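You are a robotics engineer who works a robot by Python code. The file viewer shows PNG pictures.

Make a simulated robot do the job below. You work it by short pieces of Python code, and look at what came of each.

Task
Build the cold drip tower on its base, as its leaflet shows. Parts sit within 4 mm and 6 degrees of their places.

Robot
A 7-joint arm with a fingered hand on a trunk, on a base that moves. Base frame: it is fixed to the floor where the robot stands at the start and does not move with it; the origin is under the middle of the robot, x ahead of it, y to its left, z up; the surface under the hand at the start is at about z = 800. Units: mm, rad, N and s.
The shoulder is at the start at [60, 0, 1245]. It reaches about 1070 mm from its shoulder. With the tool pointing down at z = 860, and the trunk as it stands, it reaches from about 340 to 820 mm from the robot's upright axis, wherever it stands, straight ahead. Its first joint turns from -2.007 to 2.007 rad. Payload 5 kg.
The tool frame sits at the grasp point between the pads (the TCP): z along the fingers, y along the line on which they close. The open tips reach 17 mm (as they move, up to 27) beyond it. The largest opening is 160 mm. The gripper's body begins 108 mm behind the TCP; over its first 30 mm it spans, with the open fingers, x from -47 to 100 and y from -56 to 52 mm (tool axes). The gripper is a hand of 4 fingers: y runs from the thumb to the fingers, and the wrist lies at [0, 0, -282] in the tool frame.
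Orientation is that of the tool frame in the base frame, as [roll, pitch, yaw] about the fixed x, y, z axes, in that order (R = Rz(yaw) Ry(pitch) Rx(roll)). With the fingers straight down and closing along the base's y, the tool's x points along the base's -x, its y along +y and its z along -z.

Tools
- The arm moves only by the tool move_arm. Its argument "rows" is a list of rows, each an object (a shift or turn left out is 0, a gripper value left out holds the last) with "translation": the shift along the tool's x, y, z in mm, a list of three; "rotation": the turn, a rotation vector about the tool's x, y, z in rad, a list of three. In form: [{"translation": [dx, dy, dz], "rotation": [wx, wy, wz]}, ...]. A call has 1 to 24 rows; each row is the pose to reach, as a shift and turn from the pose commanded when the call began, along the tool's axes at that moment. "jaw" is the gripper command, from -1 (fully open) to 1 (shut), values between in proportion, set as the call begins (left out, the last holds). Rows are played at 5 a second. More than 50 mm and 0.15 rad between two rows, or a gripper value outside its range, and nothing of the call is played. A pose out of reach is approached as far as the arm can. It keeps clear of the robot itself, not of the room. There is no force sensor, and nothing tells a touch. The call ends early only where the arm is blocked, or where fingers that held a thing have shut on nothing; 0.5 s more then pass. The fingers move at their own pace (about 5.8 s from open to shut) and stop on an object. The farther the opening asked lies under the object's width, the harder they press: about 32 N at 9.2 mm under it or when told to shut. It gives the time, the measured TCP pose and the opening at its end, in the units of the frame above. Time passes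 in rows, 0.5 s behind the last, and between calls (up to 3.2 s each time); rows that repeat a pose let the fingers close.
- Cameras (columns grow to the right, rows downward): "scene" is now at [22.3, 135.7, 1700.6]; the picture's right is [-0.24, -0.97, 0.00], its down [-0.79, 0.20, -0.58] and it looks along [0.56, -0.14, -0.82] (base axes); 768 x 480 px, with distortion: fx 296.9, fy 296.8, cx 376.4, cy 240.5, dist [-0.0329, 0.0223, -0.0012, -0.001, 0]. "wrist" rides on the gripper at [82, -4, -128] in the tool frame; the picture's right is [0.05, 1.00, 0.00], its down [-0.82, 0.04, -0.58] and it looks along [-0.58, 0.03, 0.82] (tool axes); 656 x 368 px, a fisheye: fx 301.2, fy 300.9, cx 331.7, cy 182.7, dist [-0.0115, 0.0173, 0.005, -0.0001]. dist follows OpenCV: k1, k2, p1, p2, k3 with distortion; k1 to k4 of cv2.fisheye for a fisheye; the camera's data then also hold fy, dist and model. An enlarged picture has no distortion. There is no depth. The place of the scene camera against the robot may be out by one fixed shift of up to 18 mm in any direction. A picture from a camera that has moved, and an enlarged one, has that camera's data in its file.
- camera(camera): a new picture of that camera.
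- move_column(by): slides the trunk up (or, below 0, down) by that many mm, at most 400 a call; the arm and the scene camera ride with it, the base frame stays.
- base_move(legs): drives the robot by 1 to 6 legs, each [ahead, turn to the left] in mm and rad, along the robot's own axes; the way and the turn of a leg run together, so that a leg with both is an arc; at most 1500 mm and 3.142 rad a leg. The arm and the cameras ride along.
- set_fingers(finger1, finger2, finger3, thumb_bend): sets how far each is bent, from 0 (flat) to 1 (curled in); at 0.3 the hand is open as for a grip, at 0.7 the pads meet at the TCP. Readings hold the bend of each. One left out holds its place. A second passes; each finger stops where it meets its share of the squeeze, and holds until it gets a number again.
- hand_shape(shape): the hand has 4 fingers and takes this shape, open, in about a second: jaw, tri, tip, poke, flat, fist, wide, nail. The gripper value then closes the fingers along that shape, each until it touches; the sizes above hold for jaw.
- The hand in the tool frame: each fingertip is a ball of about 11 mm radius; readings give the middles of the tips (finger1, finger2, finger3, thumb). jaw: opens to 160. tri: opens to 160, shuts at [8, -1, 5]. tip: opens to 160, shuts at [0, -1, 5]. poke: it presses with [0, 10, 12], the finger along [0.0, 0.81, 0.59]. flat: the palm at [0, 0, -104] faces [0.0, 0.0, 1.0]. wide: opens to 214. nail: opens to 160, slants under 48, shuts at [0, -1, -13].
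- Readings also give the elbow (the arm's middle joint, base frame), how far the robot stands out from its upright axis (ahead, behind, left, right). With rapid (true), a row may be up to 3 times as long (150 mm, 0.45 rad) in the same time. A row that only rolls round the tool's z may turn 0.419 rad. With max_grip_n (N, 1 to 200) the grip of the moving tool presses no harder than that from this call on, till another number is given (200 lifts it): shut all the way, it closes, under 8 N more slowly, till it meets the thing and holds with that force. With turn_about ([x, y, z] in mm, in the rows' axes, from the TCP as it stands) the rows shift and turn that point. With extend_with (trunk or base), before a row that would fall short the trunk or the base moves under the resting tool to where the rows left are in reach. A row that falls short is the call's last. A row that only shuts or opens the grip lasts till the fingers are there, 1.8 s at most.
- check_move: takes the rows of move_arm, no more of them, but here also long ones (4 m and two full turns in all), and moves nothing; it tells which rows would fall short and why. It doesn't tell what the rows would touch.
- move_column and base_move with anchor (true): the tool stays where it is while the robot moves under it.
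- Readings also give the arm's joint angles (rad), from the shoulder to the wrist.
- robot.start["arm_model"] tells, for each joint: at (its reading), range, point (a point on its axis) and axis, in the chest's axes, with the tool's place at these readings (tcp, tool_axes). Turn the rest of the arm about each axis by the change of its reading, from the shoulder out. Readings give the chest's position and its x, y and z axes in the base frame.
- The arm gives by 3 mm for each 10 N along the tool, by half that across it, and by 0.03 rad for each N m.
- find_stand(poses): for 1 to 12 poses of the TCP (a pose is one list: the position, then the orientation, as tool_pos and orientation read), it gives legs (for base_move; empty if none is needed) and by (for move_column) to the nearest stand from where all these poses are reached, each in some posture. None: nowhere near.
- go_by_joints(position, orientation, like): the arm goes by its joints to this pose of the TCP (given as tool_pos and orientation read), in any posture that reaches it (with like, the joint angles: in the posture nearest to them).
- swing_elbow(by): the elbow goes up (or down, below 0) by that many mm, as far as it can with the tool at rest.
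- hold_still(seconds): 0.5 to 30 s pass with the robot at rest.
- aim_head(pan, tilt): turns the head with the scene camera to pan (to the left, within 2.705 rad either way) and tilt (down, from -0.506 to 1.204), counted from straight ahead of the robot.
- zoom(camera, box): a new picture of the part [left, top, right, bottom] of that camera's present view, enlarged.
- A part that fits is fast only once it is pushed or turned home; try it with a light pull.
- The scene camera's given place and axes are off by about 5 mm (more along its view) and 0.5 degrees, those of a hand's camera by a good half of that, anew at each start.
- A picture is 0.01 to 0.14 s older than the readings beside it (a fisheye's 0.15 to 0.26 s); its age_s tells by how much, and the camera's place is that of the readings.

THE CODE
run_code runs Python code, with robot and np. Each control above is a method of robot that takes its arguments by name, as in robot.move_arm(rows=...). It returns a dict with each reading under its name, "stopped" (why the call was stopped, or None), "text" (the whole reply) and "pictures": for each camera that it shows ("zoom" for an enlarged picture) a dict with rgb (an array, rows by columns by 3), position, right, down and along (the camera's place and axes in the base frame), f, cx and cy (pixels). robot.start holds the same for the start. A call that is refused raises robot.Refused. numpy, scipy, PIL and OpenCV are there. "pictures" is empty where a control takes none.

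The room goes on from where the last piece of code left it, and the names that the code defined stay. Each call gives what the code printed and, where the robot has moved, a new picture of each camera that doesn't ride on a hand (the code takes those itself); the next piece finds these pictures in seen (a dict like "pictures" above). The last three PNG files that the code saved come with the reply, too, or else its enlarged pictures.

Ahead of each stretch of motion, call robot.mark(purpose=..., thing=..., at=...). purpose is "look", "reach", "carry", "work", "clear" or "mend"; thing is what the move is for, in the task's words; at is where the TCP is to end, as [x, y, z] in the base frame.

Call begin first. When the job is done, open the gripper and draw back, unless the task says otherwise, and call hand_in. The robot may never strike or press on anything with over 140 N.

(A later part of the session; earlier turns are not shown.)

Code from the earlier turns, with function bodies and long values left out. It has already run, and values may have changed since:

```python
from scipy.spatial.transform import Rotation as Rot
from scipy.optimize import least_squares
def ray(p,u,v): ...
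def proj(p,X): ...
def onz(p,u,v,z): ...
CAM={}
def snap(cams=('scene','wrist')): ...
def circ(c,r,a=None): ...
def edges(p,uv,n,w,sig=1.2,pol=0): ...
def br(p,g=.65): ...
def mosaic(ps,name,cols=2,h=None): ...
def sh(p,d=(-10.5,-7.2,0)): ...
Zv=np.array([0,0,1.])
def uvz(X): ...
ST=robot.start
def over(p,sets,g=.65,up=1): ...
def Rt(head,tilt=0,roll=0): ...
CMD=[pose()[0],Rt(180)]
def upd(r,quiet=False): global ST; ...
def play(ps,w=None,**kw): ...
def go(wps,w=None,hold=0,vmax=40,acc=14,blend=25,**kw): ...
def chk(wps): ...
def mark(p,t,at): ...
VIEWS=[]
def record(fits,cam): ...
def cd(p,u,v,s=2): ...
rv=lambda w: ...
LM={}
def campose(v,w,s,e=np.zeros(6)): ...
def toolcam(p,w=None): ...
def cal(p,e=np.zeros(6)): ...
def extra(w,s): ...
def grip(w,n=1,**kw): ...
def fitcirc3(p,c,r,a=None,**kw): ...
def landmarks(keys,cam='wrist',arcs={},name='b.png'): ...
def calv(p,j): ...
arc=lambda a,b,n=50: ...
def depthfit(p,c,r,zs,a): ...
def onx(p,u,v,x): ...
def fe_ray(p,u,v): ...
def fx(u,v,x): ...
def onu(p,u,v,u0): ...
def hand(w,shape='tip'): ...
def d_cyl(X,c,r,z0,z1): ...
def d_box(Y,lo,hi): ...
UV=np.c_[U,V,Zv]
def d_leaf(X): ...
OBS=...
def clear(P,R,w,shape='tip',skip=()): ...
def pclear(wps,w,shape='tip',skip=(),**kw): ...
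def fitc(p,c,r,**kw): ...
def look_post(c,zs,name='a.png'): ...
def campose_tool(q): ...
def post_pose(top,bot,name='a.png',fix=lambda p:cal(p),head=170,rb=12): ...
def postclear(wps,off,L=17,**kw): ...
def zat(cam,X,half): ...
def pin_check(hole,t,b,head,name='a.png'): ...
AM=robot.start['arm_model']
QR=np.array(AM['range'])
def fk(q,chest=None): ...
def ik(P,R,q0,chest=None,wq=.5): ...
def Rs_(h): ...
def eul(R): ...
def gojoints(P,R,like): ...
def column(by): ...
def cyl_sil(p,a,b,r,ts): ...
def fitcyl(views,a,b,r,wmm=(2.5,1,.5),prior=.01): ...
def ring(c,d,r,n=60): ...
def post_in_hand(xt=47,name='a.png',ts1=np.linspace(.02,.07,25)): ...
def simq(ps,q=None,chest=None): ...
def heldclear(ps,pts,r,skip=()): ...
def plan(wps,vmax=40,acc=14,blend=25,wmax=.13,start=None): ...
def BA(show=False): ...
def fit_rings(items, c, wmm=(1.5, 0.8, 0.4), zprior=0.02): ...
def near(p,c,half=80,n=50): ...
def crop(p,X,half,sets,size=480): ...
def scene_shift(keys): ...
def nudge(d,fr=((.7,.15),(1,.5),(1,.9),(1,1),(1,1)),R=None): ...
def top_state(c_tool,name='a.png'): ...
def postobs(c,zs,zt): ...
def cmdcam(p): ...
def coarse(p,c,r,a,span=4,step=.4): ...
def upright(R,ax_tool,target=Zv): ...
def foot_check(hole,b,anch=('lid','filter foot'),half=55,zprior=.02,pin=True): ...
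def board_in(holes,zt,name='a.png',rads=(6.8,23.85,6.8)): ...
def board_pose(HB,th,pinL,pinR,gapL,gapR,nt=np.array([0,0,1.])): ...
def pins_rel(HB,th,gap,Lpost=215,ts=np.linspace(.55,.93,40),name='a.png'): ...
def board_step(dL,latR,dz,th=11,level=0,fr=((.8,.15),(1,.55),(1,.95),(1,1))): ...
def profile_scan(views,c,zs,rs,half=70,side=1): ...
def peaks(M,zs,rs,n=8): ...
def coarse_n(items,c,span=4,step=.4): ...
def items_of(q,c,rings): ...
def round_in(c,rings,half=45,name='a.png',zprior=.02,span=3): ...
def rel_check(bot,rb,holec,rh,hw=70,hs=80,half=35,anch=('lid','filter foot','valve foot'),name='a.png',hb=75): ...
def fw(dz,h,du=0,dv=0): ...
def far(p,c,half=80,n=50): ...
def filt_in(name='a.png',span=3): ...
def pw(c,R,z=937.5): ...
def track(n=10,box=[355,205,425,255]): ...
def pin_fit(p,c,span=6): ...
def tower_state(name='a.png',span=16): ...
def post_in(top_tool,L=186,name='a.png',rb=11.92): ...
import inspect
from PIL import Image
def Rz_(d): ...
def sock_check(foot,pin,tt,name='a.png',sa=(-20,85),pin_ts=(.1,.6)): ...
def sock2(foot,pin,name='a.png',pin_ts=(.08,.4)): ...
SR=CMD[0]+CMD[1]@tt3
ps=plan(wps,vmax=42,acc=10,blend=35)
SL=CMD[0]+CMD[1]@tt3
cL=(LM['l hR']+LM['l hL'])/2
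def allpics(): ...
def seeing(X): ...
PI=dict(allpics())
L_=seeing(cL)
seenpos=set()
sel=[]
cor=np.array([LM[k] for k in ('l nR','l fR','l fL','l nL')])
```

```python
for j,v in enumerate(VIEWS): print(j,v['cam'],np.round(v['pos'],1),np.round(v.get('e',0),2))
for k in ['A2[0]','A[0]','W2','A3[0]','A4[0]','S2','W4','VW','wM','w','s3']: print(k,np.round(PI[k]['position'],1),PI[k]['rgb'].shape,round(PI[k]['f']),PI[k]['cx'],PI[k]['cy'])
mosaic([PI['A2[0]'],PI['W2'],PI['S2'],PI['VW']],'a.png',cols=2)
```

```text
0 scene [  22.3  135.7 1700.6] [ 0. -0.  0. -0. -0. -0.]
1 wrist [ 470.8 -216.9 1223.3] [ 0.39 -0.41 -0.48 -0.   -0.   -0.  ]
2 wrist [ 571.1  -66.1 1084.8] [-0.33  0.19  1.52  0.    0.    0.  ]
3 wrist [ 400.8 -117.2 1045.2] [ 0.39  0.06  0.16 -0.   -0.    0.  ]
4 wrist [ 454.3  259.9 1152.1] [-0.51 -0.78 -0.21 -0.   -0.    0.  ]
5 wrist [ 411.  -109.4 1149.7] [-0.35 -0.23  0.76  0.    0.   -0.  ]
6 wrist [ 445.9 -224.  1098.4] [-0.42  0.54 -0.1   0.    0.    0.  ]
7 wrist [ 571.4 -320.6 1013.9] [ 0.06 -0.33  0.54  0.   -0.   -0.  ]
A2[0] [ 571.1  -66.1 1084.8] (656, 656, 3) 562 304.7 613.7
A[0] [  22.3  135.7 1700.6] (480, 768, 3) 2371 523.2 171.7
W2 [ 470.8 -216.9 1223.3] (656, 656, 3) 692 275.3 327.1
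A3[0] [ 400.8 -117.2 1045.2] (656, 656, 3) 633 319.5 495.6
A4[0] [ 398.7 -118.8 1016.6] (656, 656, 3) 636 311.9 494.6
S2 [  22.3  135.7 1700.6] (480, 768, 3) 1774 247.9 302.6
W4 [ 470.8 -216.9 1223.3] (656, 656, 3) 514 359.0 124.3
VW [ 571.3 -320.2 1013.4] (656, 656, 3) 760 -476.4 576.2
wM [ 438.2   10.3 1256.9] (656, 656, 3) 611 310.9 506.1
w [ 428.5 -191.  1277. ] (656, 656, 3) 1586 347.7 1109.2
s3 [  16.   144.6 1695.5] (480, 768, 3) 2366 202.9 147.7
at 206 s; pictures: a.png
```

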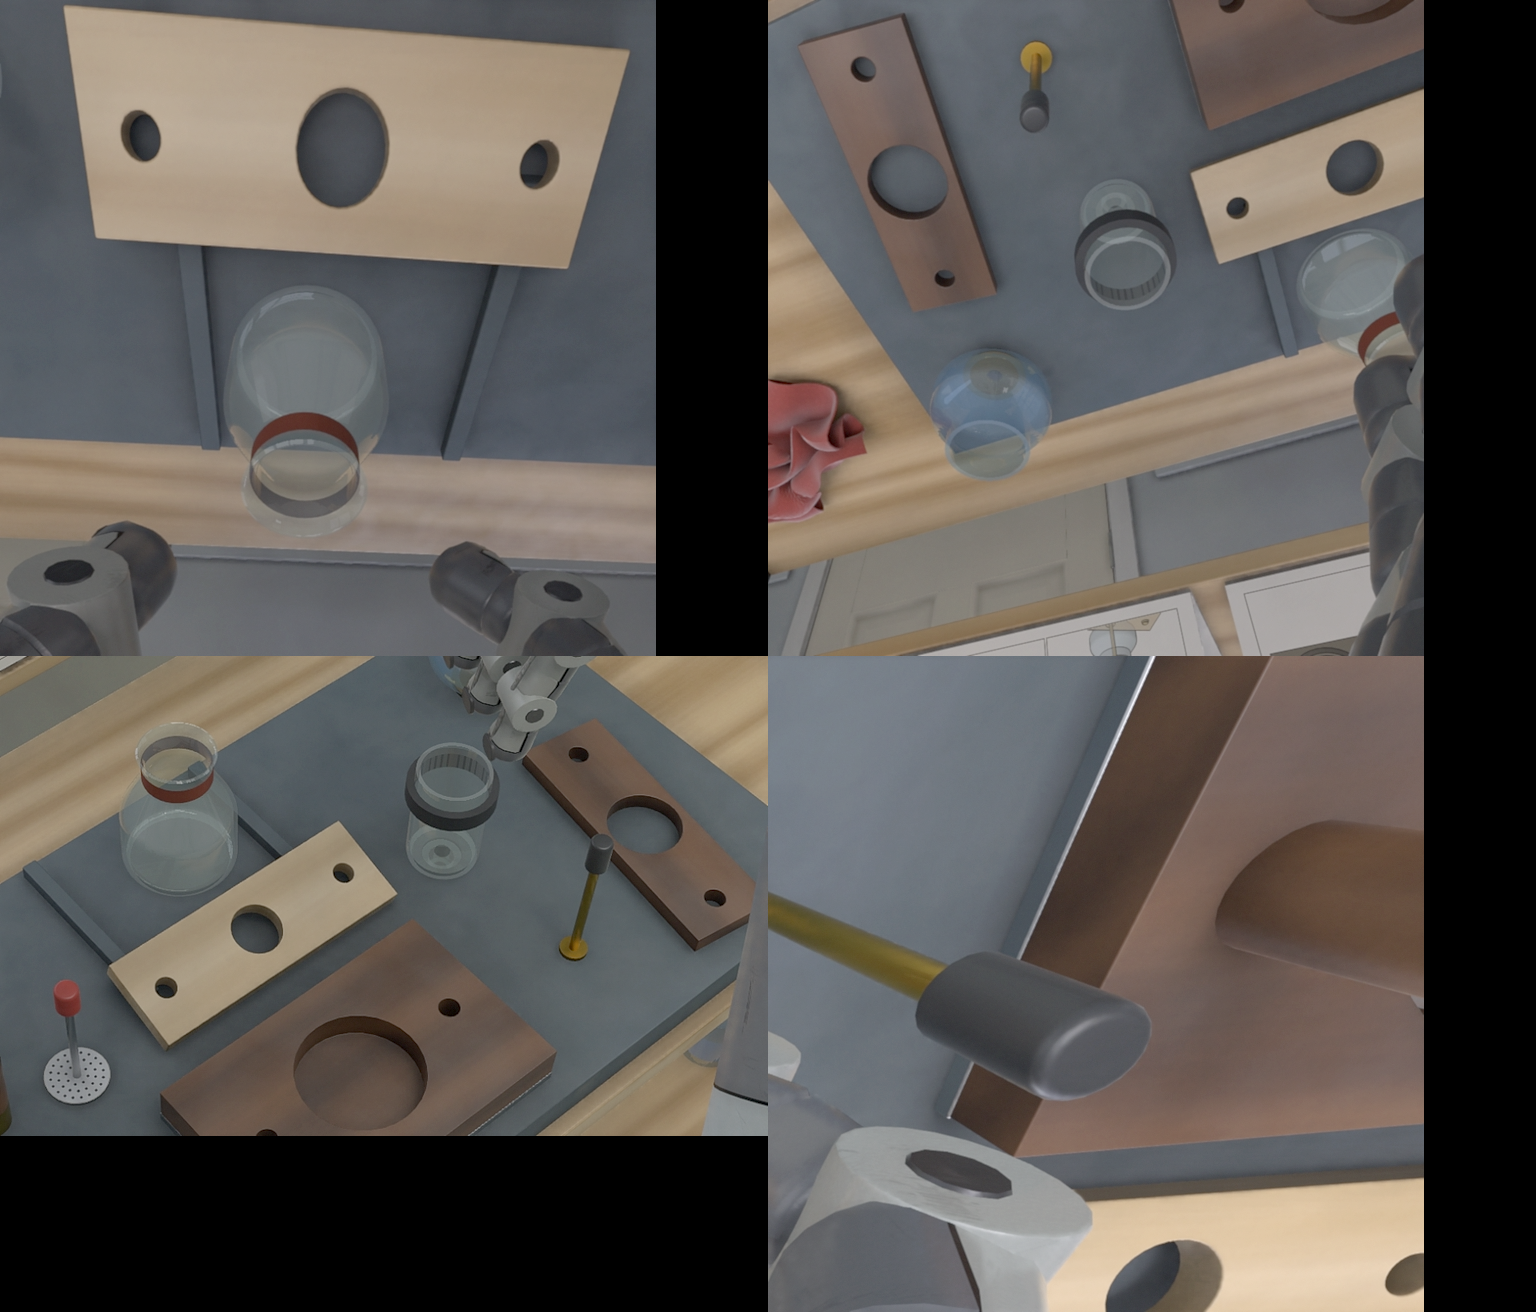

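```python
VS=[calv(PI['A2[0]'],2),calv(PI['W2'],1),calv(PI['S2'],0),calv(PI['A3[0]'],3),PI['VW']]
Uv,Vv=UV[:,0],UV[:,1]
def bmodel(Lh,Wh,rm,rs=6.8,n=24):
    t=np.linspace(-.92,.92,n); o=np.ones(n); z=0*t; a=np.linspace(0,2*np.pi,n,endpoint=False)
    P=[np.c_[Wh*o,Lh*t,z],np.c_[-Wh*o,Lh*t,z],np.c_[Wh*t,Lh*o,z],np.c_[Wh*t,-Lh*o,z]]; T=[np.c_[z,o,z]]*2+[np.c_[o,z,z]]*2
    for y,r in ((68.3,rs),(0,rm),(-68.3,rs)): P.append(np.c_[r*np.cos(a),y+r*np.sin(a),z]); T.append(np.c_[-np.sin(a),np.cos(a),z])
    return np.vstack(P),np.vstack(T)
def fit_board(views,c,Rb,dims=(88.3,29.5,16),wmm=(2,1,.5),fixd=False,masks=None):
    x=np.r_[c,0,0,0,dims]
    for w in wmm:
        data=[]; P,T=bmodel(*x[6:]); Rr=rv(x[3:6])@Rb; X=x[:3]+P@Rr.T; X2=X+.1*T@Rr.T
        for i,p in enumerate(views):
            uv=proj(p,X); t=proj(p,X2)-uv; sc=np.median(np.linalg.norm(t,axis=1))/.1; n=np.c_[t[:,1],-t[:,0]]; n/=np.linalg.norm(n,axis=1)[:,None]
            H,W=p['rgb'].shape[:2]; ins=(uv[:,0]>8)&(uv[:,0]<W-8)&(uv[:,1]>8)&(uv[:,1]<H-8)
            if masks is not None and masks[i] is not None: ins&=masks[i]
            E,g,ok=edges(p,uv,n,max(w*sc,2)); ok&=ins; data.append((p,E[ok],n[ok],ok,sc))
        def res(y):
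            P,_=bmodel(*y[6:]); X=y[:3]+P@(rv(y[3:6])@Rb).T
            return np.concatenate([((proj(p,X[ok])-E)*n).sum(1)/sc for p,E,n,ok,sc in data]+[(y[6:]-np.array(dims))*(30 if fixd else .01)])
        f=least_squares(res,x,loss='cauchy',f_scale=max(.12,w/5)); x=f.x
    return x[:3],rv(x[3:6])@Rb,x[6:],np.median(np.abs(f.fun))
Rb0=rv(-Vv*np.radians(17))@UV
cB,RB,dB,e=fit_board(VS[:4],cL,Rb0); print(cB,uvz(cB),dB,e); print(UV.T@RB, np.degrees(np.arcsin(RB[2,0])))
X=cB+bmodel(*dB)[0]@RB.T
mosaic([over(p,[X,cB+(bmodel(*dB)[0]-[0,0,12])@RB.T]) for p in VS[:4]],'a.png',cols=2)
for nm,pts_ in dict(railR_far=[(0,211,449),(2,197,115),(1,523,356)],railL_far=[(0,453,459),(2,30,209)]).items():
    A_=[];b_=[]
    for j,u,v in pts_:
        o,d=ray(VS[j],u,v); M=np.eye(3)-np.outer(d,d)/(d@d); A_.append(M); b_.append(M@o)
    print(nm,uvz(np.linalg.lstsq(np.vstack(A_),np.concatenate(b_),rcond=None)[0]))
for u,v in ((190,246),(511,267)): print(uvz(onz(VS[0],u,v,831)))
```

```text
[619.87 -29.13 843.4 ] [ 548.21 -290.77  843.4 ] [88.34 29.65 15.8 ] 0.14049717804789
[[ 0.96  0.01 -0.29]
 [-0.01  1.   -0.  ]
 [ 0.29  0.01  0.96]] 16.65512022099584
railR_far [ 679.94 -348.96  832.32]
railL_far [ 679.57 -217.94  835.24]
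[ 584.3  -348.65  831.  ]
[ 586.21 -216.89  831.  ]
at 206 s; pictures: a.png
```

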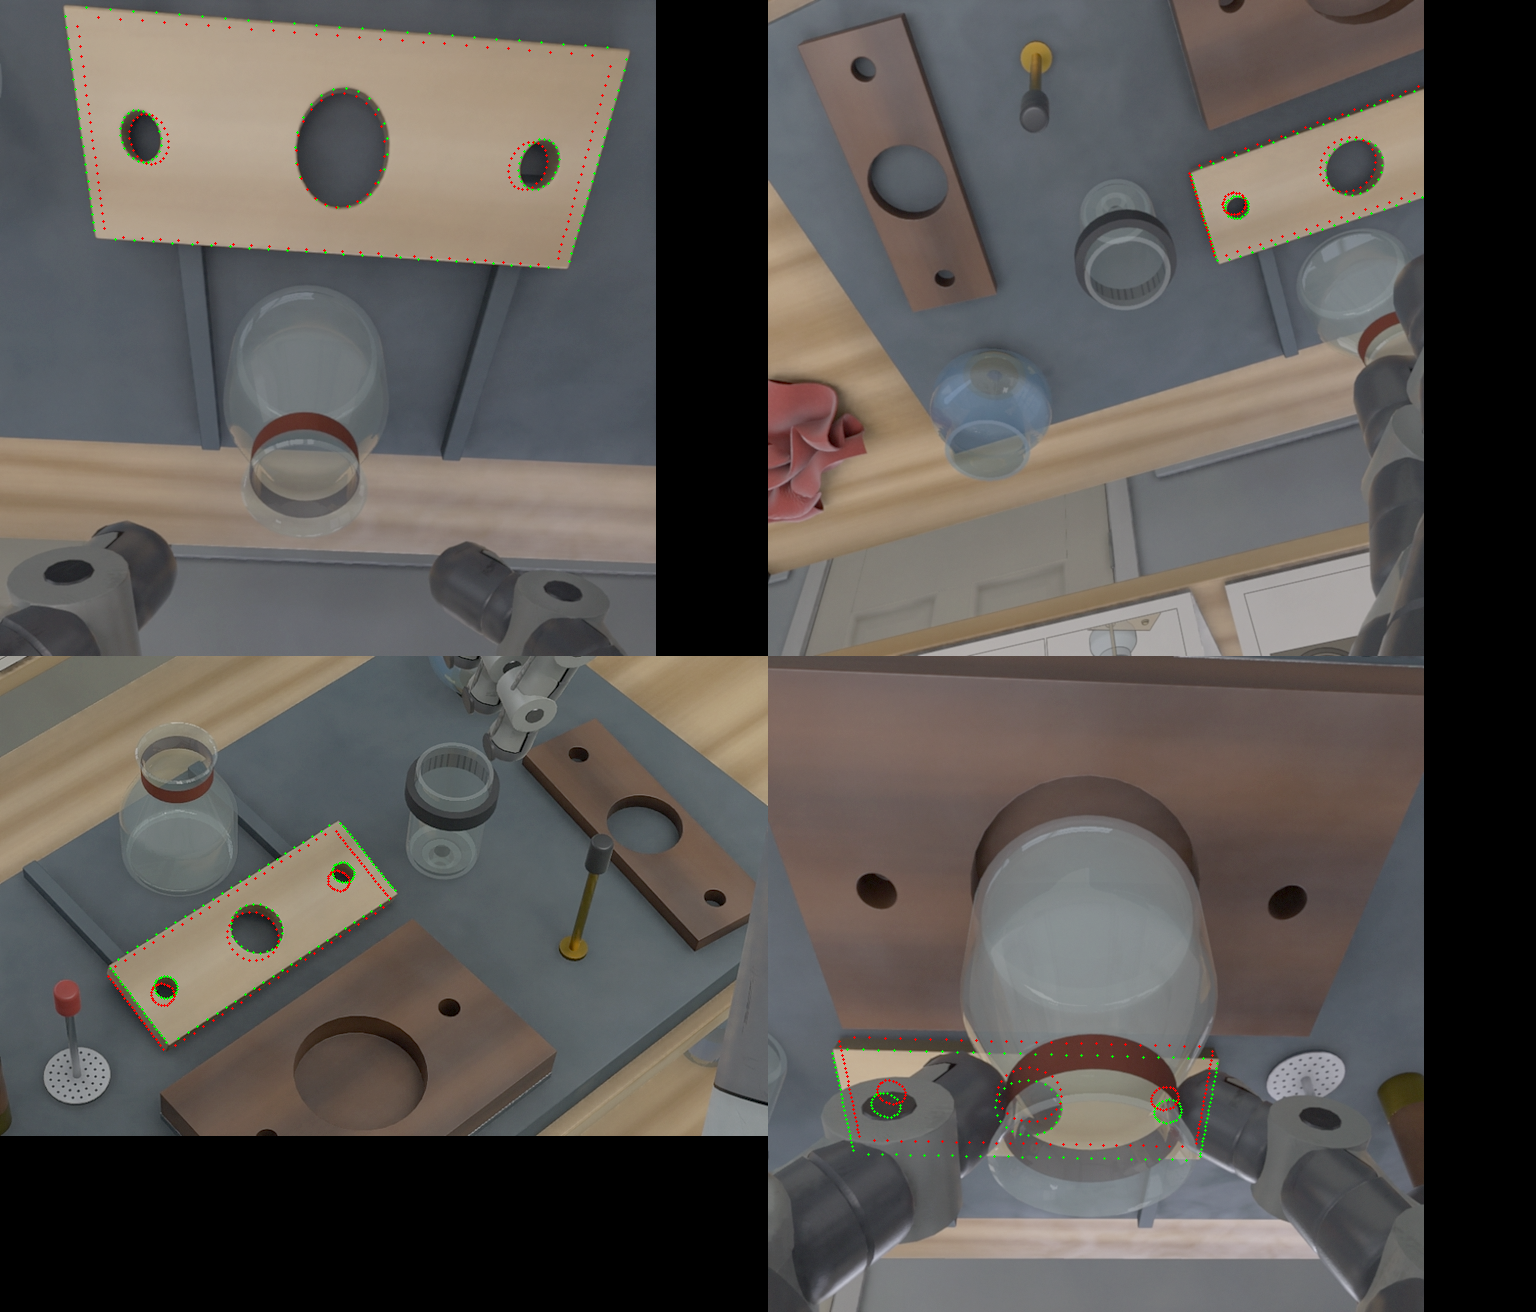

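```python
q=np.array(ST['joint angles']); P_,R_,pts_,ax_=fk(q); print(np.round(pts_),np.round(ax_,2),ST['elbow'],QR)
def armpts(q,chest=None):
    _,_,J,A=fk(q,chest); S=[]
    for i,j,r in ((1,3,55),(3,5,50)):
        for t in np.linspace(0,1,14): S.append([*(J[i]*(1-t)+J[j]*t),r])
    for s in (-25,25): S.append([*(J[5]+A[5]*s),52]); S.append([*(J[3]+A[3]*s),60])
    return np.array(S)
def armclear(q,chest=None,skip=()):
    H=armpts(q,chest); d={k:float((f(H[:,:3].copy())-H[:,3]).min()) for k,f in OBS.items() if k not in skip}; k=min(d,key=d.get); return round(d[k],1),k
hB=np.degrees(np.arctan2(-RB[1,1],-RB[0,1]))%360; print(hB)
Rg=Rt(hB); Pg=UV@[581.2,-290.8,843]
print(clear(CMD[0],CMD[1],160,'jaw'),clear(Pg,Rg,130,'jaw',('foam','light')))
for dz in (0,130):
    ch=np.array(ST['chest position'])+[0,0,dz]
    for q0 in ([0,.6,0,1.7,0,.8,-2],[.3,.6,.4,1.7,-.3,.8,-2],[.6,.7,.9,1.7,-.6,.9,-2],[1.0,.9,1.4,1.7,-.9,1,-1],q):
        qq,e=ik(Pg,Rg,np.array(q0),ch); print(dz,np.round(qq,2),round(e,1),np.round(fk(qq,ch)[2][3]),armclear(qq,ch),armclear(qq,ch,('leaf',)))
print(np.round(simq(ps,[0.161, 0.595, 0.492, 2.285, -1.957, 0.276, 0.216])[[3,7,-1]],2))
```

```text
[[  60.    0. 1146.]
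 [  60.    0. 1246.]
 [  47.  -75. 1333.]
 [  57. -249. 1544.]
 [ 178. -201. 1523.]
 [ 383.  -64. 1421.]
 [ 405.  -48. 1357.]] [[ 0.    0.   -1.  ]
 [ 0.99 -0.16  0.  ]
 [-0.11 -0.65  0.75]
 [-0.19  0.75  0.63]
 [ 0.77  0.51 -0.38]
 [-0.14  0.92 -0.36]
 [ 0.31  0.23 -0.93]] [56.0, -249.6, 1544.8] [[-1.95  1.95]
 [-0.31  2.71]
 [-2.57  2.57]
 [ 0.03  2.57]
 [-2.86  2.86]
 [-2.86  2.86]
 [-3.    3.  ]]
294.6196277830774
(18.3, 'sR') (2.5, 'base')
0 [ 0.65  1.21  0.89  1.7  -1.57  1.01 -2.95] 19.9 [ 375. -198. 1358.] (-6.6, 'sR') (-6.6, 'sR')
0 [ 0.65  1.21  0.89  1.7  -1.57  1.01 -2.95] 19.9 [ 375. -198. 1358.] (-6.6, 'sR') (-6.6, 'sR')
0 [ 0.65  1.21  0.89  1.7  -1.57  1.01 -2.95] 19.9 [ 375. -198. 1358.] (-6.6, 'sR') (-6.6, 'sR')
0 [ 0.65  1.21  0.89  1.7  -1.57  1.01 -2.95] 19.9 [ 375. -198. 1358.] (-6.6, 'sR') (-6.6, 'sR')
0 [ 0.65  1.21  0.89  1.7  -1.57  1.01 -2.95] 19.9 [ 375. -198. 1358.] (-6.6, 'sR') (-6.6, 'sR')
130 [ 0.53  1.43  0.72  1.5  -1.57  0.86 -2.95] 12.7 [ 407. -173. 1403.] (11.0, 'sR') (11.0, 'sR')
130 [ 0.53  1.43  0.72  1.5  -1.57  0.86 -2.95] 12.7 [ 407. -173. 1403.] (10.9, 'sR') (10.9, 'sR')
130 [ 0.53  1.43  0.72  1.5  -1.57  0.86 -2.95] 12.7 [ 407. -173. 1403.] (10.9, 'sR') (10.9, 'sR')
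130 [ 0.53  1.43  0.72  1.5  -1.57  0.86 -2.95] 12.7 [ 407. -173. 1403.] (10.9, 'sR') (10.9, 'sR')
130 [ 0.53  1.43  0.72  1.5  -1.57  0.86 -2.95] 12.7 [ 407. -173. 1403.] (10.9, 'sR') (10.9, 'sR')
[[ 0.44  0.45  0.8   2.3  -1.27  0.35 -0.53  0.04]
 [ 1.31  0.49  1.72  2.24 -0.91  0.79 -1.32  0.01]
 [ 1.73  0.78  1.96  2.31 -1.02  1.05 -1.76  0.  ]]
at 206 s; pictures: none, as the robot has not moved
```

```python
print({k:v for k,v in AM.items()})
print(ST.get("joints allow a turn about the tool's z of"))
```

```text
{'at': [0.36425, 0.43214, -0.04677, 1.78058, -0.26948, 1.08769, -2.28568], 'range': [[-1.95477, 1.95477], [-0.31416, 2.70526], [-2.56563, 2.56563], [0.03491, 2.56563], [-2.86234, 2.86234], [-2.86234, 2.86234], [-3.00197, 3.00197]], 'point': [[59.9, 0.0, -99.9], [59.9, 0.0, 0.1], [105.4, -17.3, 105.5], [244.2, -72.2, 334.8], [358.2, -122.3, 291.2], [553.6, -209.9, 131.3], [553.6, -209.9, 61.3]], 'axis': [[0.0001, 0.0, -1.0], [0.3563, 0.9344, 0.0], [0.3914, -0.1493, 0.9081], [0.3955, 0.9182, -0.0195], [0.7312, -0.3277, -0.5983], [0.5678, 0.6538, -0.5002], [0.0001, -0.0001, -1.0]], 'slides': [False, False, False, False, False, False, False], 'tcp': [553.6, -209.9, -150.4], 'tool_axes': [[-1.0, 0.0001, -0.0001], [0.0001, 1.0, -0.0001], [0.0001, -0.0001, -1.0]]}
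[5.061, -1.396]
at 206 s; pictures: none, as the robot has not moved
```

```python
hB=hB-180 if hB>200 else hB
Rg=Rt(hB); Pg=UV@[582.7,-290.8,843]
for dz in (0,60,130):
    ch=np.array(ST['chest position'])+[0,0,dz]; st=(CMD[0]+[0,0,max(dz,60)],CMD[1])
    wps=[(UV@[560,-280,1262],Rt(hB+8,2)),(UV@[576,-290.8,1180],Rg),(UV@[576,-290.8,940],Rg),(Pg+[0,0,35],Rg),(Pg,Rg)]
    pp=plan(wps,vmax=42,acc=10,blend=35,start=st); Q=simq(pp,chest=ch)
    print(dz,len(pp),np.round(Q[-1],2),np.round(fk(Q[-1,:7],ch)[2][3]),min(armclear(q_[:7],ch) for q_ in Q),min(clear(P,R,130,'jaw',('foam','light','base')) for P,R in plan(wps,vmax=10,blend=35,start=st)))
    # best swivel at the grasp
    best=[]
    for q3 in np.arange(-.6,1.3,.15):
        def res(x):
            qq=np.r_[x[:2],q3,x[2:]]; p,r_,_,_=fk(qq,ch); return np.r_[p-Pg,Rot.from_matrix(r_@Rg.T).as_rotvec()*300]
        f=least_squares(res,[q3*.7,1,1.7,-q3,.4,-1]); qq=np.r_[f.x[:2],q3,f.x[2:]]; print('   ',np.round(qq,2),np.round(fk(qq,ch)[2][3]),armclear(qq,ch),round(f.cost,2))
```

```text
0 27 [ 0.54  1.15  0.74  1.59 -1.25  0.96 -0.06  0.  ] [ 387. -165. 1377.] (4.7, 'sR') (20.8, 'board')
    [-0.4   1.09 -0.6   1.59  0.61  0.86 -1.25] [ 398.  120. 1397.] (42.0, 'sL') 0.0
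    [-0.3   1.04 -0.45  1.59  0.44  0.78 -1.11] [ 401.   87. 1413.] (41.9, 'sL') 0.0
    [-0.19  1.   -0.3   1.59  0.25  0.72 -0.95] [ 402.   55. 1423.] (42.3, 'sL') 0.0
    [-0.08  0.98 -0.15  1.59  0.05  0.69 -0.79] [ 402.   24. 1429.] (43.2, 'sL') 0.0
    [ 0.03  0.97  0.    1.59 -0.17  0.68 -0.63] [ 402.   -8. 1431.] (44.4, 'sL') 0.0
    [ 0.13  0.98  0.15  1.59 -0.4   0.69 -0.47] [ 401.  -40. 1429.] (46.0, 'sL') 0.0
    [ 0.24  1.    0.3   1.59 -0.63  0.72 -0.33] [ 399.  -72. 1423.] (44.3, 'sR') 0.0
    [ 0.35  1.04  0.45  1.59 -0.85  0.78 -0.21] [ 396. -104. 1413.] (31.8, 'sR') 0.0
    [ 0.45  1.09  0.6   1.59 -1.06  0.86 -0.12] [ 392. -136. 1397.] (18.3, 'sR') 0.0
    [ 0.55  1.16  0.75  1.59 -1.27  0.97 -0.05] [ 386. -167. 1375.] (3.5, 'sR') 0.0
    [ 0.64  1.25  0.9   1.59 -1.47  1.09 -0.02] [ 380. -197. 1346.] (-12.4, 'sR') 0.0
    [ 0.71  1.36  1.05  1.59 -1.68  1.25 -0.02] [ 371. -224. 1309.] (-29.3, 'sR') 0.0
    [ 0.78  1.49  1.2   1.59 -1.89  1.42 -0.06] [ 362. -244. 1264.] (-42.2, 'sR') 0.0
60 27 [ 0.49  1.25  0.66  1.53 -1.25  0.87 -0.02  0.  ] [ 404. -154. 1400.] (15.1, 'sR') (20.8, 'board')
    [-0.4   1.22 -0.6   1.53  0.74  0.82 -1.29] [ 414.  125. 1408.] (49.7, 'sL') 0.0
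    [-0.3   1.17 -0.45  1.53  0.56  0.73 -1.15] [ 418.   92. 1426.] (50.6, 'sL') 0.0
    [-0.19  1.13 -0.3   1.53  0.35  0.66 -0.99] [ 421.   59. 1438.] (51.7, 'sL') 0.0
    [-0.08  1.11 -0.15  1.53  0.11  0.61 -0.8 ] [ 423.   25. 1445.] (52.9, 'sL') 0.0
    [ 0.03  1.1   0.    1.53 -0.15  0.6  -0.61] [ 422.   -9. 1447.] (54.3, 'sL') 0.0
    [ 0.13  1.11  0.15  1.53 -0.43  0.61 -0.42] [ 421.  -42. 1445.] (55.7, 'sL') 0.0
    [ 0.24  1.13  0.3   1.53 -0.69  0.66 -0.26] [ 418.  -76. 1438.] (47.7, 'sR') 0.0
    [ 0.35  1.17  0.45  1.53 -0.94  0.73 -0.13] [ 413. -109. 1426.] (34.8, 'sR') 0.0
    [ 0.45  1.22  0.6   1.53 -1.17  0.82 -0.05] [ 407. -142. 1408.] (20.7, 'sR') 0.0
    [ 0.54  1.29  0.75  1.53 -1.39  0.94  0.  ] [ 399. -173. 1384.] (5.4, 'sR') 0.0
    [ 0.63  1.39  0.9   1.53 -1.6   1.08  0.02] [ 389. -202. 1353.] (-11.0, 'sR') 0.0
    [ 0.71  1.5   1.05  1.53 -1.81  1.24 -0.  ] [ 376. -226. 1315.] (-27.6, 'sR') 0.0
    [ 0.77  1.63  1.2   1.53 -2.02  1.42 -0.06] [ 362. -242. 1269.] (-41.5, 'sR') 0.0
130 27 [ 0.43  1.37  0.58  1.42 -1.25  0.78 -0.    0.  ] [ 420. -141. 1419.] (25.4, 'sR') (20.9, 'board')
    [-0.39  1.38 -0.6   1.42  0.86  0.8  -1.33] [ 426.  127. 1417.] (52.8, 'leaf') 0.0
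    [-0.29  1.33 -0.45  1.42  0.67  0.69 -1.19] [ 433.   94. 1436.] (53.6, 'leaf') 0.0
    [-0.19  1.29 -0.3   1.42  0.45  0.61 -1.02] [ 437.   60. 1449.] (55.2, 'leaf') 0.0
    [-0.08  1.26 -0.15  1.42  0.17  0.56 -0.82] [ 440.   26. 1456.] (57.9, 'leaf') 0.0
    [ 0.03  1.26  0.    1.42 -0.14  0.54 -0.59] [ 440.   -9. 1459.] (61.5, 'leaf') 0.0
    [ 0.13  1.26  0.15  1.42 -0.46  0.56 -0.38] [ 438.  -44. 1456.] (60.5, 'sR') 0.0
    [ 0.24  1.29  0.3   1.42 -0.76  0.61 -0.2 ] [ 434.  -78. 1449.] (50.5, 'sR') 0.0
    [ 0.34  1.33  0.45  1.42 -1.03  0.69 -0.07] [ 428. -112. 1436.] (38.1, 'sR') 0.0
    [ 0.44  1.38  0.6   1.42 -1.27  0.8   0.  ] [ 419. -144. 1417.] (23.8, 'sR') 0.0
    [ 0.53  1.46  0.75  1.42 -1.5   0.92  0.03] [ 407. -174. 1392.] (8.3, 'sR') 0.0
    [ 0.62  1.55  0.9   1.42 -1.71  1.07  0.03] [ 393. -199. 1360.] (-7.9, 'sR') 0.0
    [ 0.69  1.66  1.05  1.42 -1.92  1.23 -0.01] [ 377. -219. 1323.] (-23.5, 'sR') 0.0
    [ 0.75  1.78  1.2   1.42 -2.14  1.39 -0.08] [ 359. -230. 1281.] (-37.1, 'sR') 0.0
at 206 s; pictures: none, as the robot has not moved
```

```python
print(min(clear(CMD[0]+[0,0,z],CMD[1],46,'tip') for z in range(0,131,5)))
ch=np.array(ST['chest position'])+[0,0,130]; q0=np.array(ST['joint angles'])
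qg,_=ik(Pg,Rg,np.array([0.06,1.26,0.05,1.42,-0.25,0.55,-0.52]),ch)
Ptop=UV@[572,-290.8,1215]
up=plan([(Pg+[0,0,35],Rg),(UV@[576,-290.8,940],Rg),(Ptop,Rg)],vmax=20,start=(Pg,Rg)); Q=simq(up,qg,ch); qtop=Q[-1,:7]; print(np.round(Q[::3],2))
out=[]
for t in np.linspace(0,1,21):
    qq=q0+(qtop-q0)*t; P,R,_,_=fk(qq,ch); out.append((np.round(uvz(P)),clear(P,R,160,'jaw'),armclear(qq,ch)))
for o in out[::2]: print(o)
```

```text
(10.5, 'sL')
[[ 0.06  1.24  0.05  1.44 -0.25  0.54 -0.52  0.  ]
 [ 0.07  1.1   0.06  1.53 -0.25  0.59 -0.53  0.  ]
 [ 0.08  0.97  0.06  1.61 -0.26  0.66 -0.56  0.  ]
 [ 0.08  0.85  0.07  1.65 -0.28  0.75 -0.59  0.  ]
 [ 0.09  0.74  0.07  1.67 -0.3   0.86 -0.63  0.  ]
 [ 0.09  0.64  0.08  1.66 -0.32  0.98 -0.68  0.  ]
 [ 0.09  0.56  0.08  1.63 -0.35  1.12 -0.73  0.  ]]
(array([ 424., -201., 1291.]), (86.5, 'sR'), (312.2, 'sL'))
(array([ 436., -200., 1265.]), (54.7, 'sR'), (286.9, 'sL'))
(array([ 447., -201., 1240.]), (35.5, 'sR'), (262.2, 'sL'))
(array([ 456., -204., 1215.]), (29.7, 'sR'), (240.1, 'sL'))
(array([ 465., -211., 1194.]), (28.5, 'sR'), (222.8, 'sL'))
(array([ 475., -221., 1178.]), (23.9, 'sR'), (212.4, 'sL'))
(array([ 487., -234., 1168.]), (20.2, 'sR'), (208.1, 'sR'))
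(array([ 502., -249., 1165.]), (16.2, 'sR'), (211.9, 'sR'))
(array([ 521., -264., 1172.]), (18.5, 'sR'), (205.0, 'leaf'))
(array([ 544., -279., 1188.]), (26.3, 'sR'), (199.7, 'leaf'))
(array([ 572., -291., 1215.]), (49.3, 'leaf'), (205.7, 'leaf'))
at 206 s; pictures: none, as the robot has not moved
```

```python
mark('clear','short post',CMD[0]+[0,0,130])
column(130)
mark('reach','light shelf',Pg)
upd(robot.hand_shape(shape='jaw'))
wps=[(UV@[566,-286,1272],Rt(hB+5,1)),(UV@[574,-290.8,1190],Rg)]
ps=plan(wps,vmax=42,acc=12,blend=40,wmax=.145); print(len(ps),min(clear(P,R,160,'jaw') for P,R in ps))
r=play(ps,w=130,max_grip_n=16); print(r['elbow'])
q=np.array(ST['joint angles']); qi,_=ik(CMD[0],CMD[1],qtop); print(np.round(qi,2),fk(qi)[2][3],fk(q)[2][3])
```

```text
t 208.1 stop None P [ 470.3   -0.2 1288.8] err [ 0.67 -0.25 -1.38] rot(deg) [-0.03  0.02 -0.16] grip 46.1 
   tips [[30.5, 123.7, -15.2], [-0.1, 33.1, 5.6], [-29.4, 123.5, -13.2], [0.4, -34.6, 4.2]] q [1.733, 0.719, 1.885, 2.349, -0.962, 0.92, -1.756] chest [0.3, -0.7, 1376.6]
t 209.0 stop None P [ 470.5   -0.3 1289.2] err [ 0.87 -0.35 -0.98] rot(deg) [ 0.1  -0.11 -0.02] grip 160.0 
   tips [[30.3, 91.9, 5.5], [0.6, 89.8, 6.8], [-30.6, 93.8, 6.0], [0.2, -88.6, 5.8]] q [1.733, 0.719, 1.885, 2.349, -0.962, 0.92, -1.756] chest [0.3, -0.7, 1376.6]
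18 (43.4, 'leaf')
t 213.0 stop None P [ 644.4  -18.6 1188.7] err [ 1.2  -0.43 -1.3 ] rot(deg) [-0.05  0.39  0.03] grip 128.5 
   tips [[30.3, 74.3, 6.5], [0.1, 75.2, 5.8], [-30.5, 76.2, 6.0], [-0.2, -77.0, 3.6]] q [0.613, 0.754, 0.834, 1.627, -0.965, 1.237, -0.363] chest [0.3, -0.7, 1377.0]
[308.2, -141.8, 1641.1]
[ 0.09  0.59  0.08  1.64 -0.35  1.08 -0.71] [ 306.09  -19.43 1677.75] [ 309.52 -140.26 1640.86]
at 213 s; pictures: scene
```

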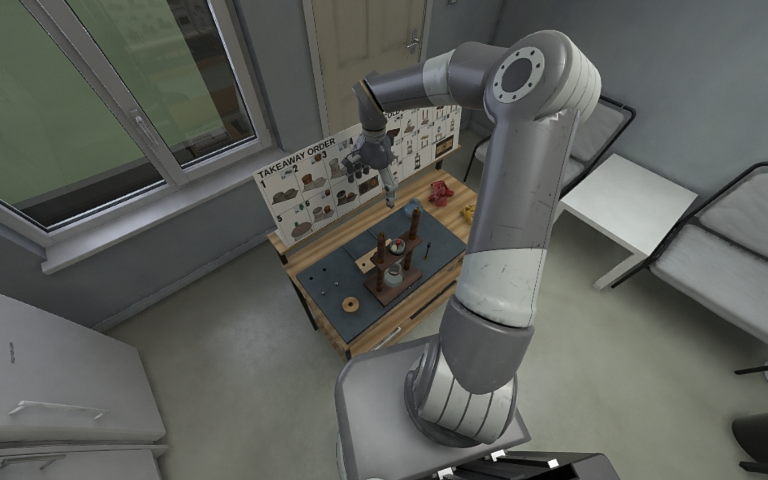

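```python
snap(); ds,dd=scene_shift(('lid','valve foot')); print(ds,dd,CAM['scene']['position'])
s=sh(cal(zat('scene',(SL+SR)/2-[0,0,100],170)),ds); 
mosaic([over(s,[circ(SL,12),circ(SR,12),circ(LM['lid'],31)]),CAM['wrist']],'a.png')
r=robot.swing_elbow(by=36); upd(r); print(r['elbow'],r['stopped'])
wps=[(UV@[576,-290.8,945],Rg),(Pg+[0,0,50],Rg),(Pg+[0,0,34],Rg)]
ps=plan(wps,vmax=40,acc=9,blend=30); Q=simq(ps+[(Pg,Rg)]); print(len(ps),np.round(Q[-1],2),min(armclear(q_[:7]) for q_ in Q),min(clear(P,R,130,'jaw') for P,R in plan(wps,vmax=8,blend=30)),min(clear(P,R,130,'jaw',('base',)) for P,R in plan(wps,vmax=8,blend=30)))
```

```text
[-0.07 -0.55 -0.  ] [array([0.23, 0.48, 0.  ]), array([-0.1 ,  0.62,  0.  ])] [  22.1  135.8 1831.3]
t 214.4 stop None P [ 643.8  -17.3 1189.4] err [ 0.6   0.87 -0.6 ] rot(deg) [-0.01  0.29  0.03] grip 128.5 
   tips [[30.3, 74.3, 6.5], [0.1, 75.2, 5.8], [-30.5, 76.2, 6.0], [-0.2, -77.0, 3.6]] q [0.3, 0.614, 0.365, 1.627, -0.557, 1.114, -0.579] chest [-0.0, 0.3, 1374.9]
[306.8, -61.1, 1671.6] None
14 [ 0.18  1.27  0.21  1.42 -0.59  0.57 -0.3   0.  ] (56.3, 'sR') (11.3, 'light') (11.3, 'light')
at 214 s; pictures: scene, a.png
```

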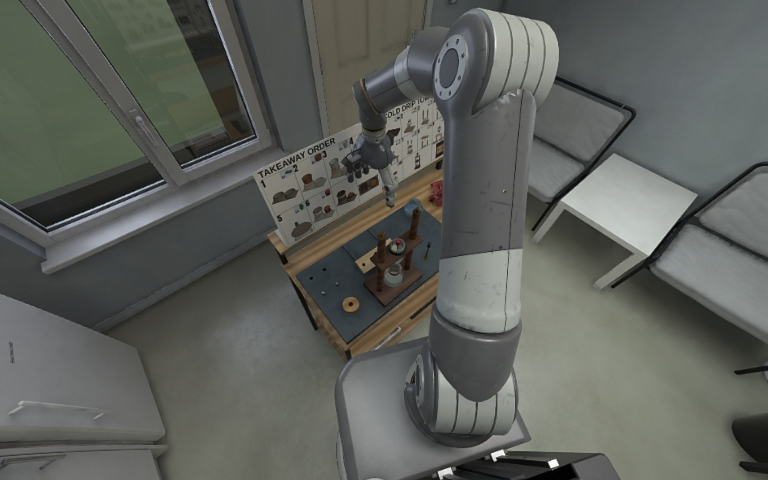

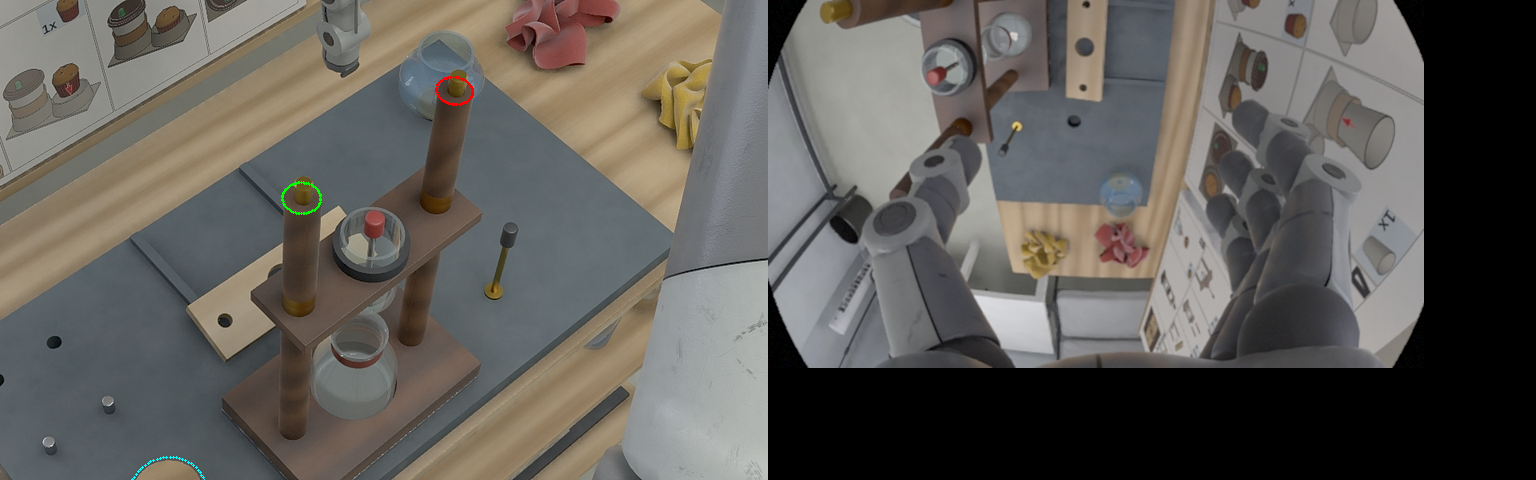

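```python
snap(); G0=np.array(LM['globe top'])-[0,0,40]; GV=[cal(zat('wrist',G0,62))]
r=play(ps)
snap(); GV.append(cal(zat('wrist',G0,62)))
wB=cmdcam(zat('wrist',UV@[530,-320,840],100))
c2,R2_,d2,e=fit_board([wB],cB,RB,dB,wmm=(2,1,.5),fixd=True); print(uvz(c2),uvz(cB),UV.T@R2_,e)
X=c2+bmodel(*dB)[0]@R2_.T
edge=np.array([UV@[490.2,v,850.9] for v in np.linspace(-360,-220,15)])
mosaic([over(wB,[X,edge]),GV[1],CAM['wrist']],'a.png',cols=2)
```

```text
t 217.3 stop None P [651.1 -14.1 875.5] err [ 0.03  0.35 -1.5 ] rot(deg) [-0.05  0.39  0.03] grip 128.5 
   tips [[30.3, 74.3, 6.5], [0.1, 75.2, 5.8], [-30.5, 76.2, 6.0], [-0.2, -77.0, 3.6]] q [0.176, 1.194, 0.213, 1.471, -0.562, 0.609, -0.326] chest [-0.0, -0.1, 1374.9]
[ 549.   -289.44  846.9 ] [ 548.21 -290.77  843.4 ] [[ 0.94  0.01 -0.34]
 [-0.02  1.   -0.02]
 [ 0.34  0.03  0.94]] 0.30616546644040704
at 218 s; pictures: scene, a.png
```

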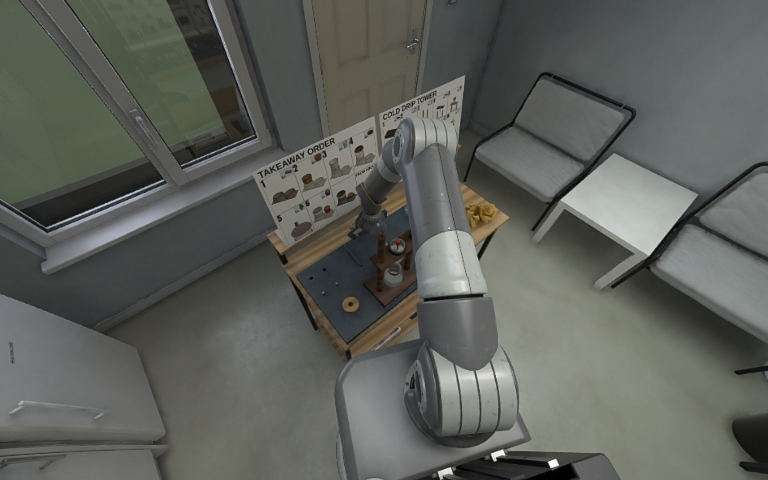

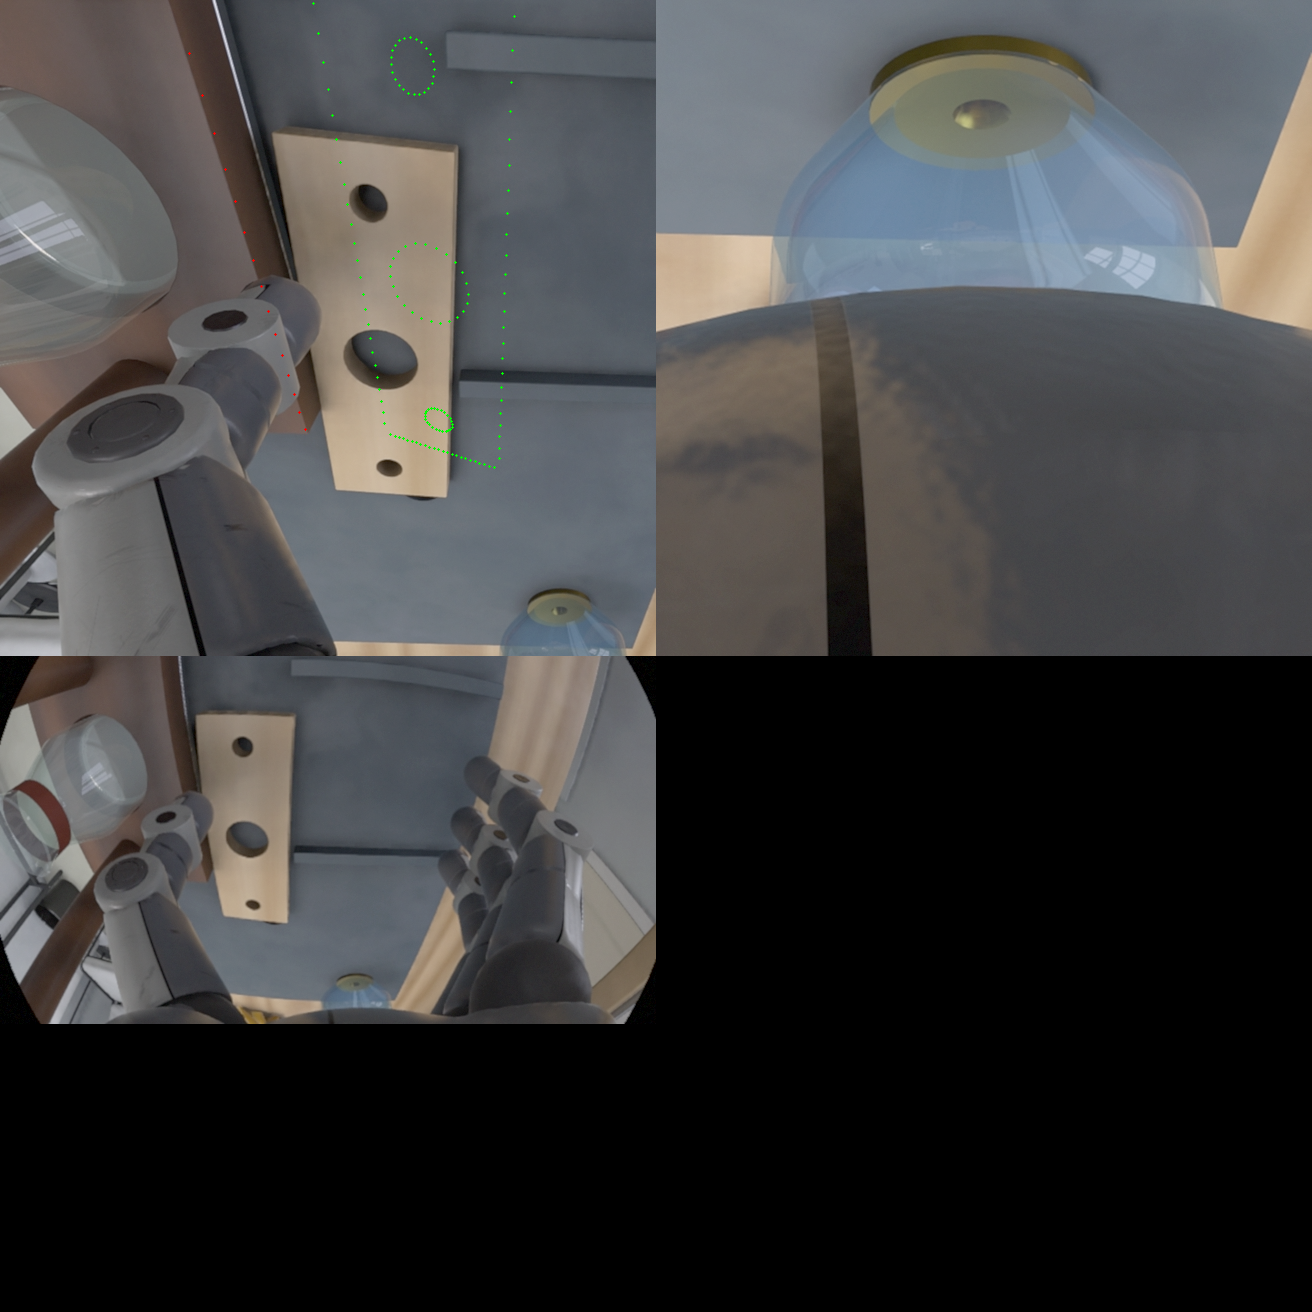

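```python
r=robot.camera(camera='wrist'); print(r['text'][:400])
snap(); wB2=cmdcam(zat('wrist',UV@[525,-335,835],100))
H=[onz(wB,*uv,835) for uv in ((368,203),(380,359),(389,468))]; print([uvz(h) for h in H],np.linalg.norm(H[0]-H[2]))
y=(H[0]-H[2]); y/=np.linalg.norm(y); Rb1=np.c_[np.cross(y,Zv),y,Zv]
for p in (wB,wB2):
    c2,R2_,d2,e=fit_board([p],H[1],Rb1,dB,wmm=(2.5,1.2,.5),fixd=True); print(uvz(c2),(UV.T@R2_).round(3),e)
X=c2+bmodel(*dB)[0]@R2_.T
ds,dd=scene_shift(('lid',)); s=sh(cal(zat('scene',(SL+SR)/2-[0,0,100],170)),ds); print(ds)
mosaic([over(wB2,[X]),over(s,[circ(SL,12),circ(SR,12),X])],'a.png')
```

```text
taken
[array([ 527.74, -264.02,  835.  ]), array([ 523.  , -331.92,  835.  ]), array([ 518.45, -401.75,  835.  ])] 138.03581240851204
[ 523.44 -332.13  835.8 ] [[ 1.    0.06 -0.01]
 [-0.06  1.    0.01]
 [ 0.01 -0.01  1.  ]] 0.09511295787817428
[ 523.4  -332.15  835.75] [[ 1.    0.06 -0.01]
 [-0.06  1.    0.01]
 [ 0.01 -0.01  1.  ]] 0.07752516559553121
[-0.32 -0.44 -0.  ]
at 218 s; pictures: a.png
```

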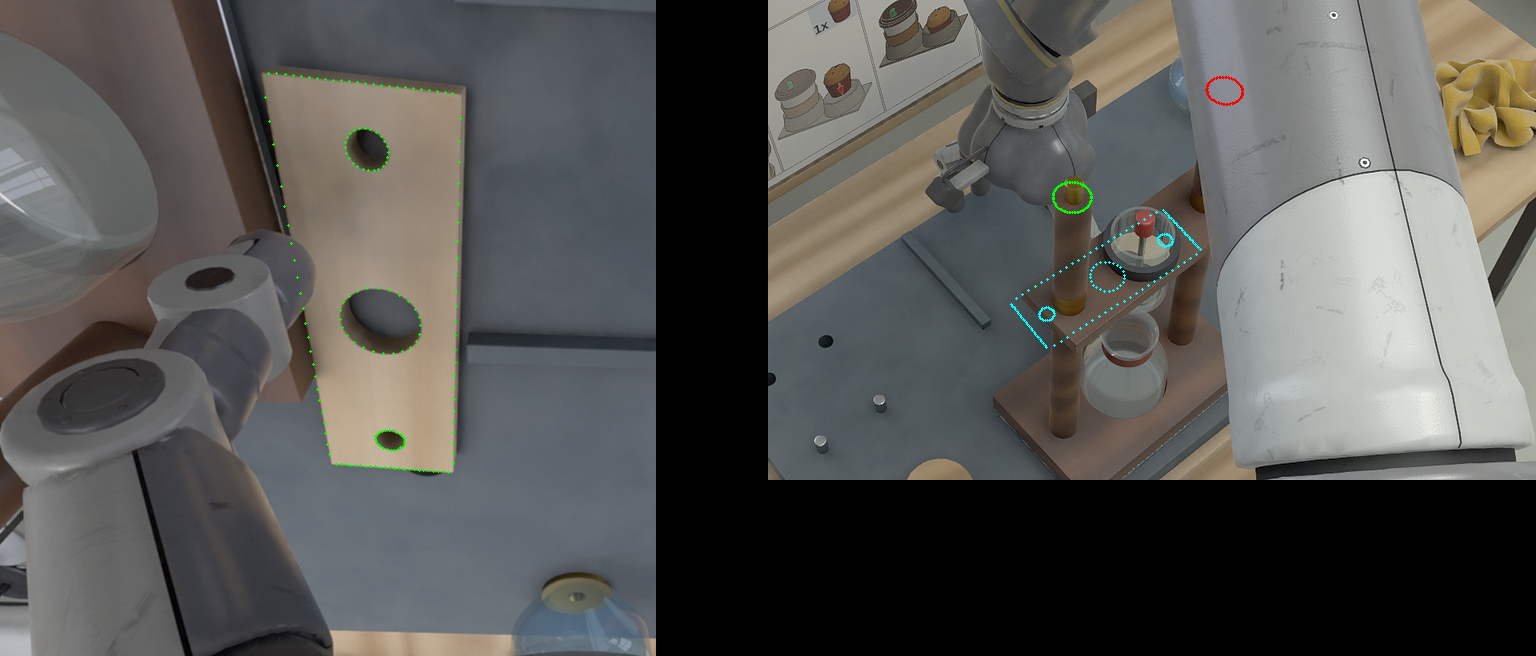

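```python
cB,RB=c2.copy(),R2_.copy(); y=RB[:,1]*[1,1,0]; y/=np.linalg.norm(y); RB=np.c_[np.cross(y,Zv),y,Zv]
Xb=UV@[560,-349,830]; pb=cmdcam(zat('wrist',Xb,26)); Xl=UV@[560,-217,830]; pl=cmdcam(zat('wrist',Xl,26))
mosaic([Image.fromarray(br(pb,.6)),Image.fromarray(br(pl,.6))],'a.png')
hB=np.degrees(np.arctan2(y[1],y[0])); Rg=Rt(hB); Pg=cB+RB@[22.7,0,0]; Pg[2]=843; print(hB,uvz(Pg))
Q=simq([(Pg,Rg)]); print(Q.round(2),armclear(Q[-1,:7]),clear(Pg,Rg,22,'jaw',('foam','light')),clear(Pg,Rg,22,'jaw',('foam','light','base')))
```

```text
111.55354901596041 [ 546.06 -333.61  843.  ]
[[ 0.26  1.25  0.19  1.47 -0.55  0.54 -0.33  0.  ]] (15.8, 'sR') (7.2, 'base') (24.4, 'postR')
at 218 s; pictures: a.png
```

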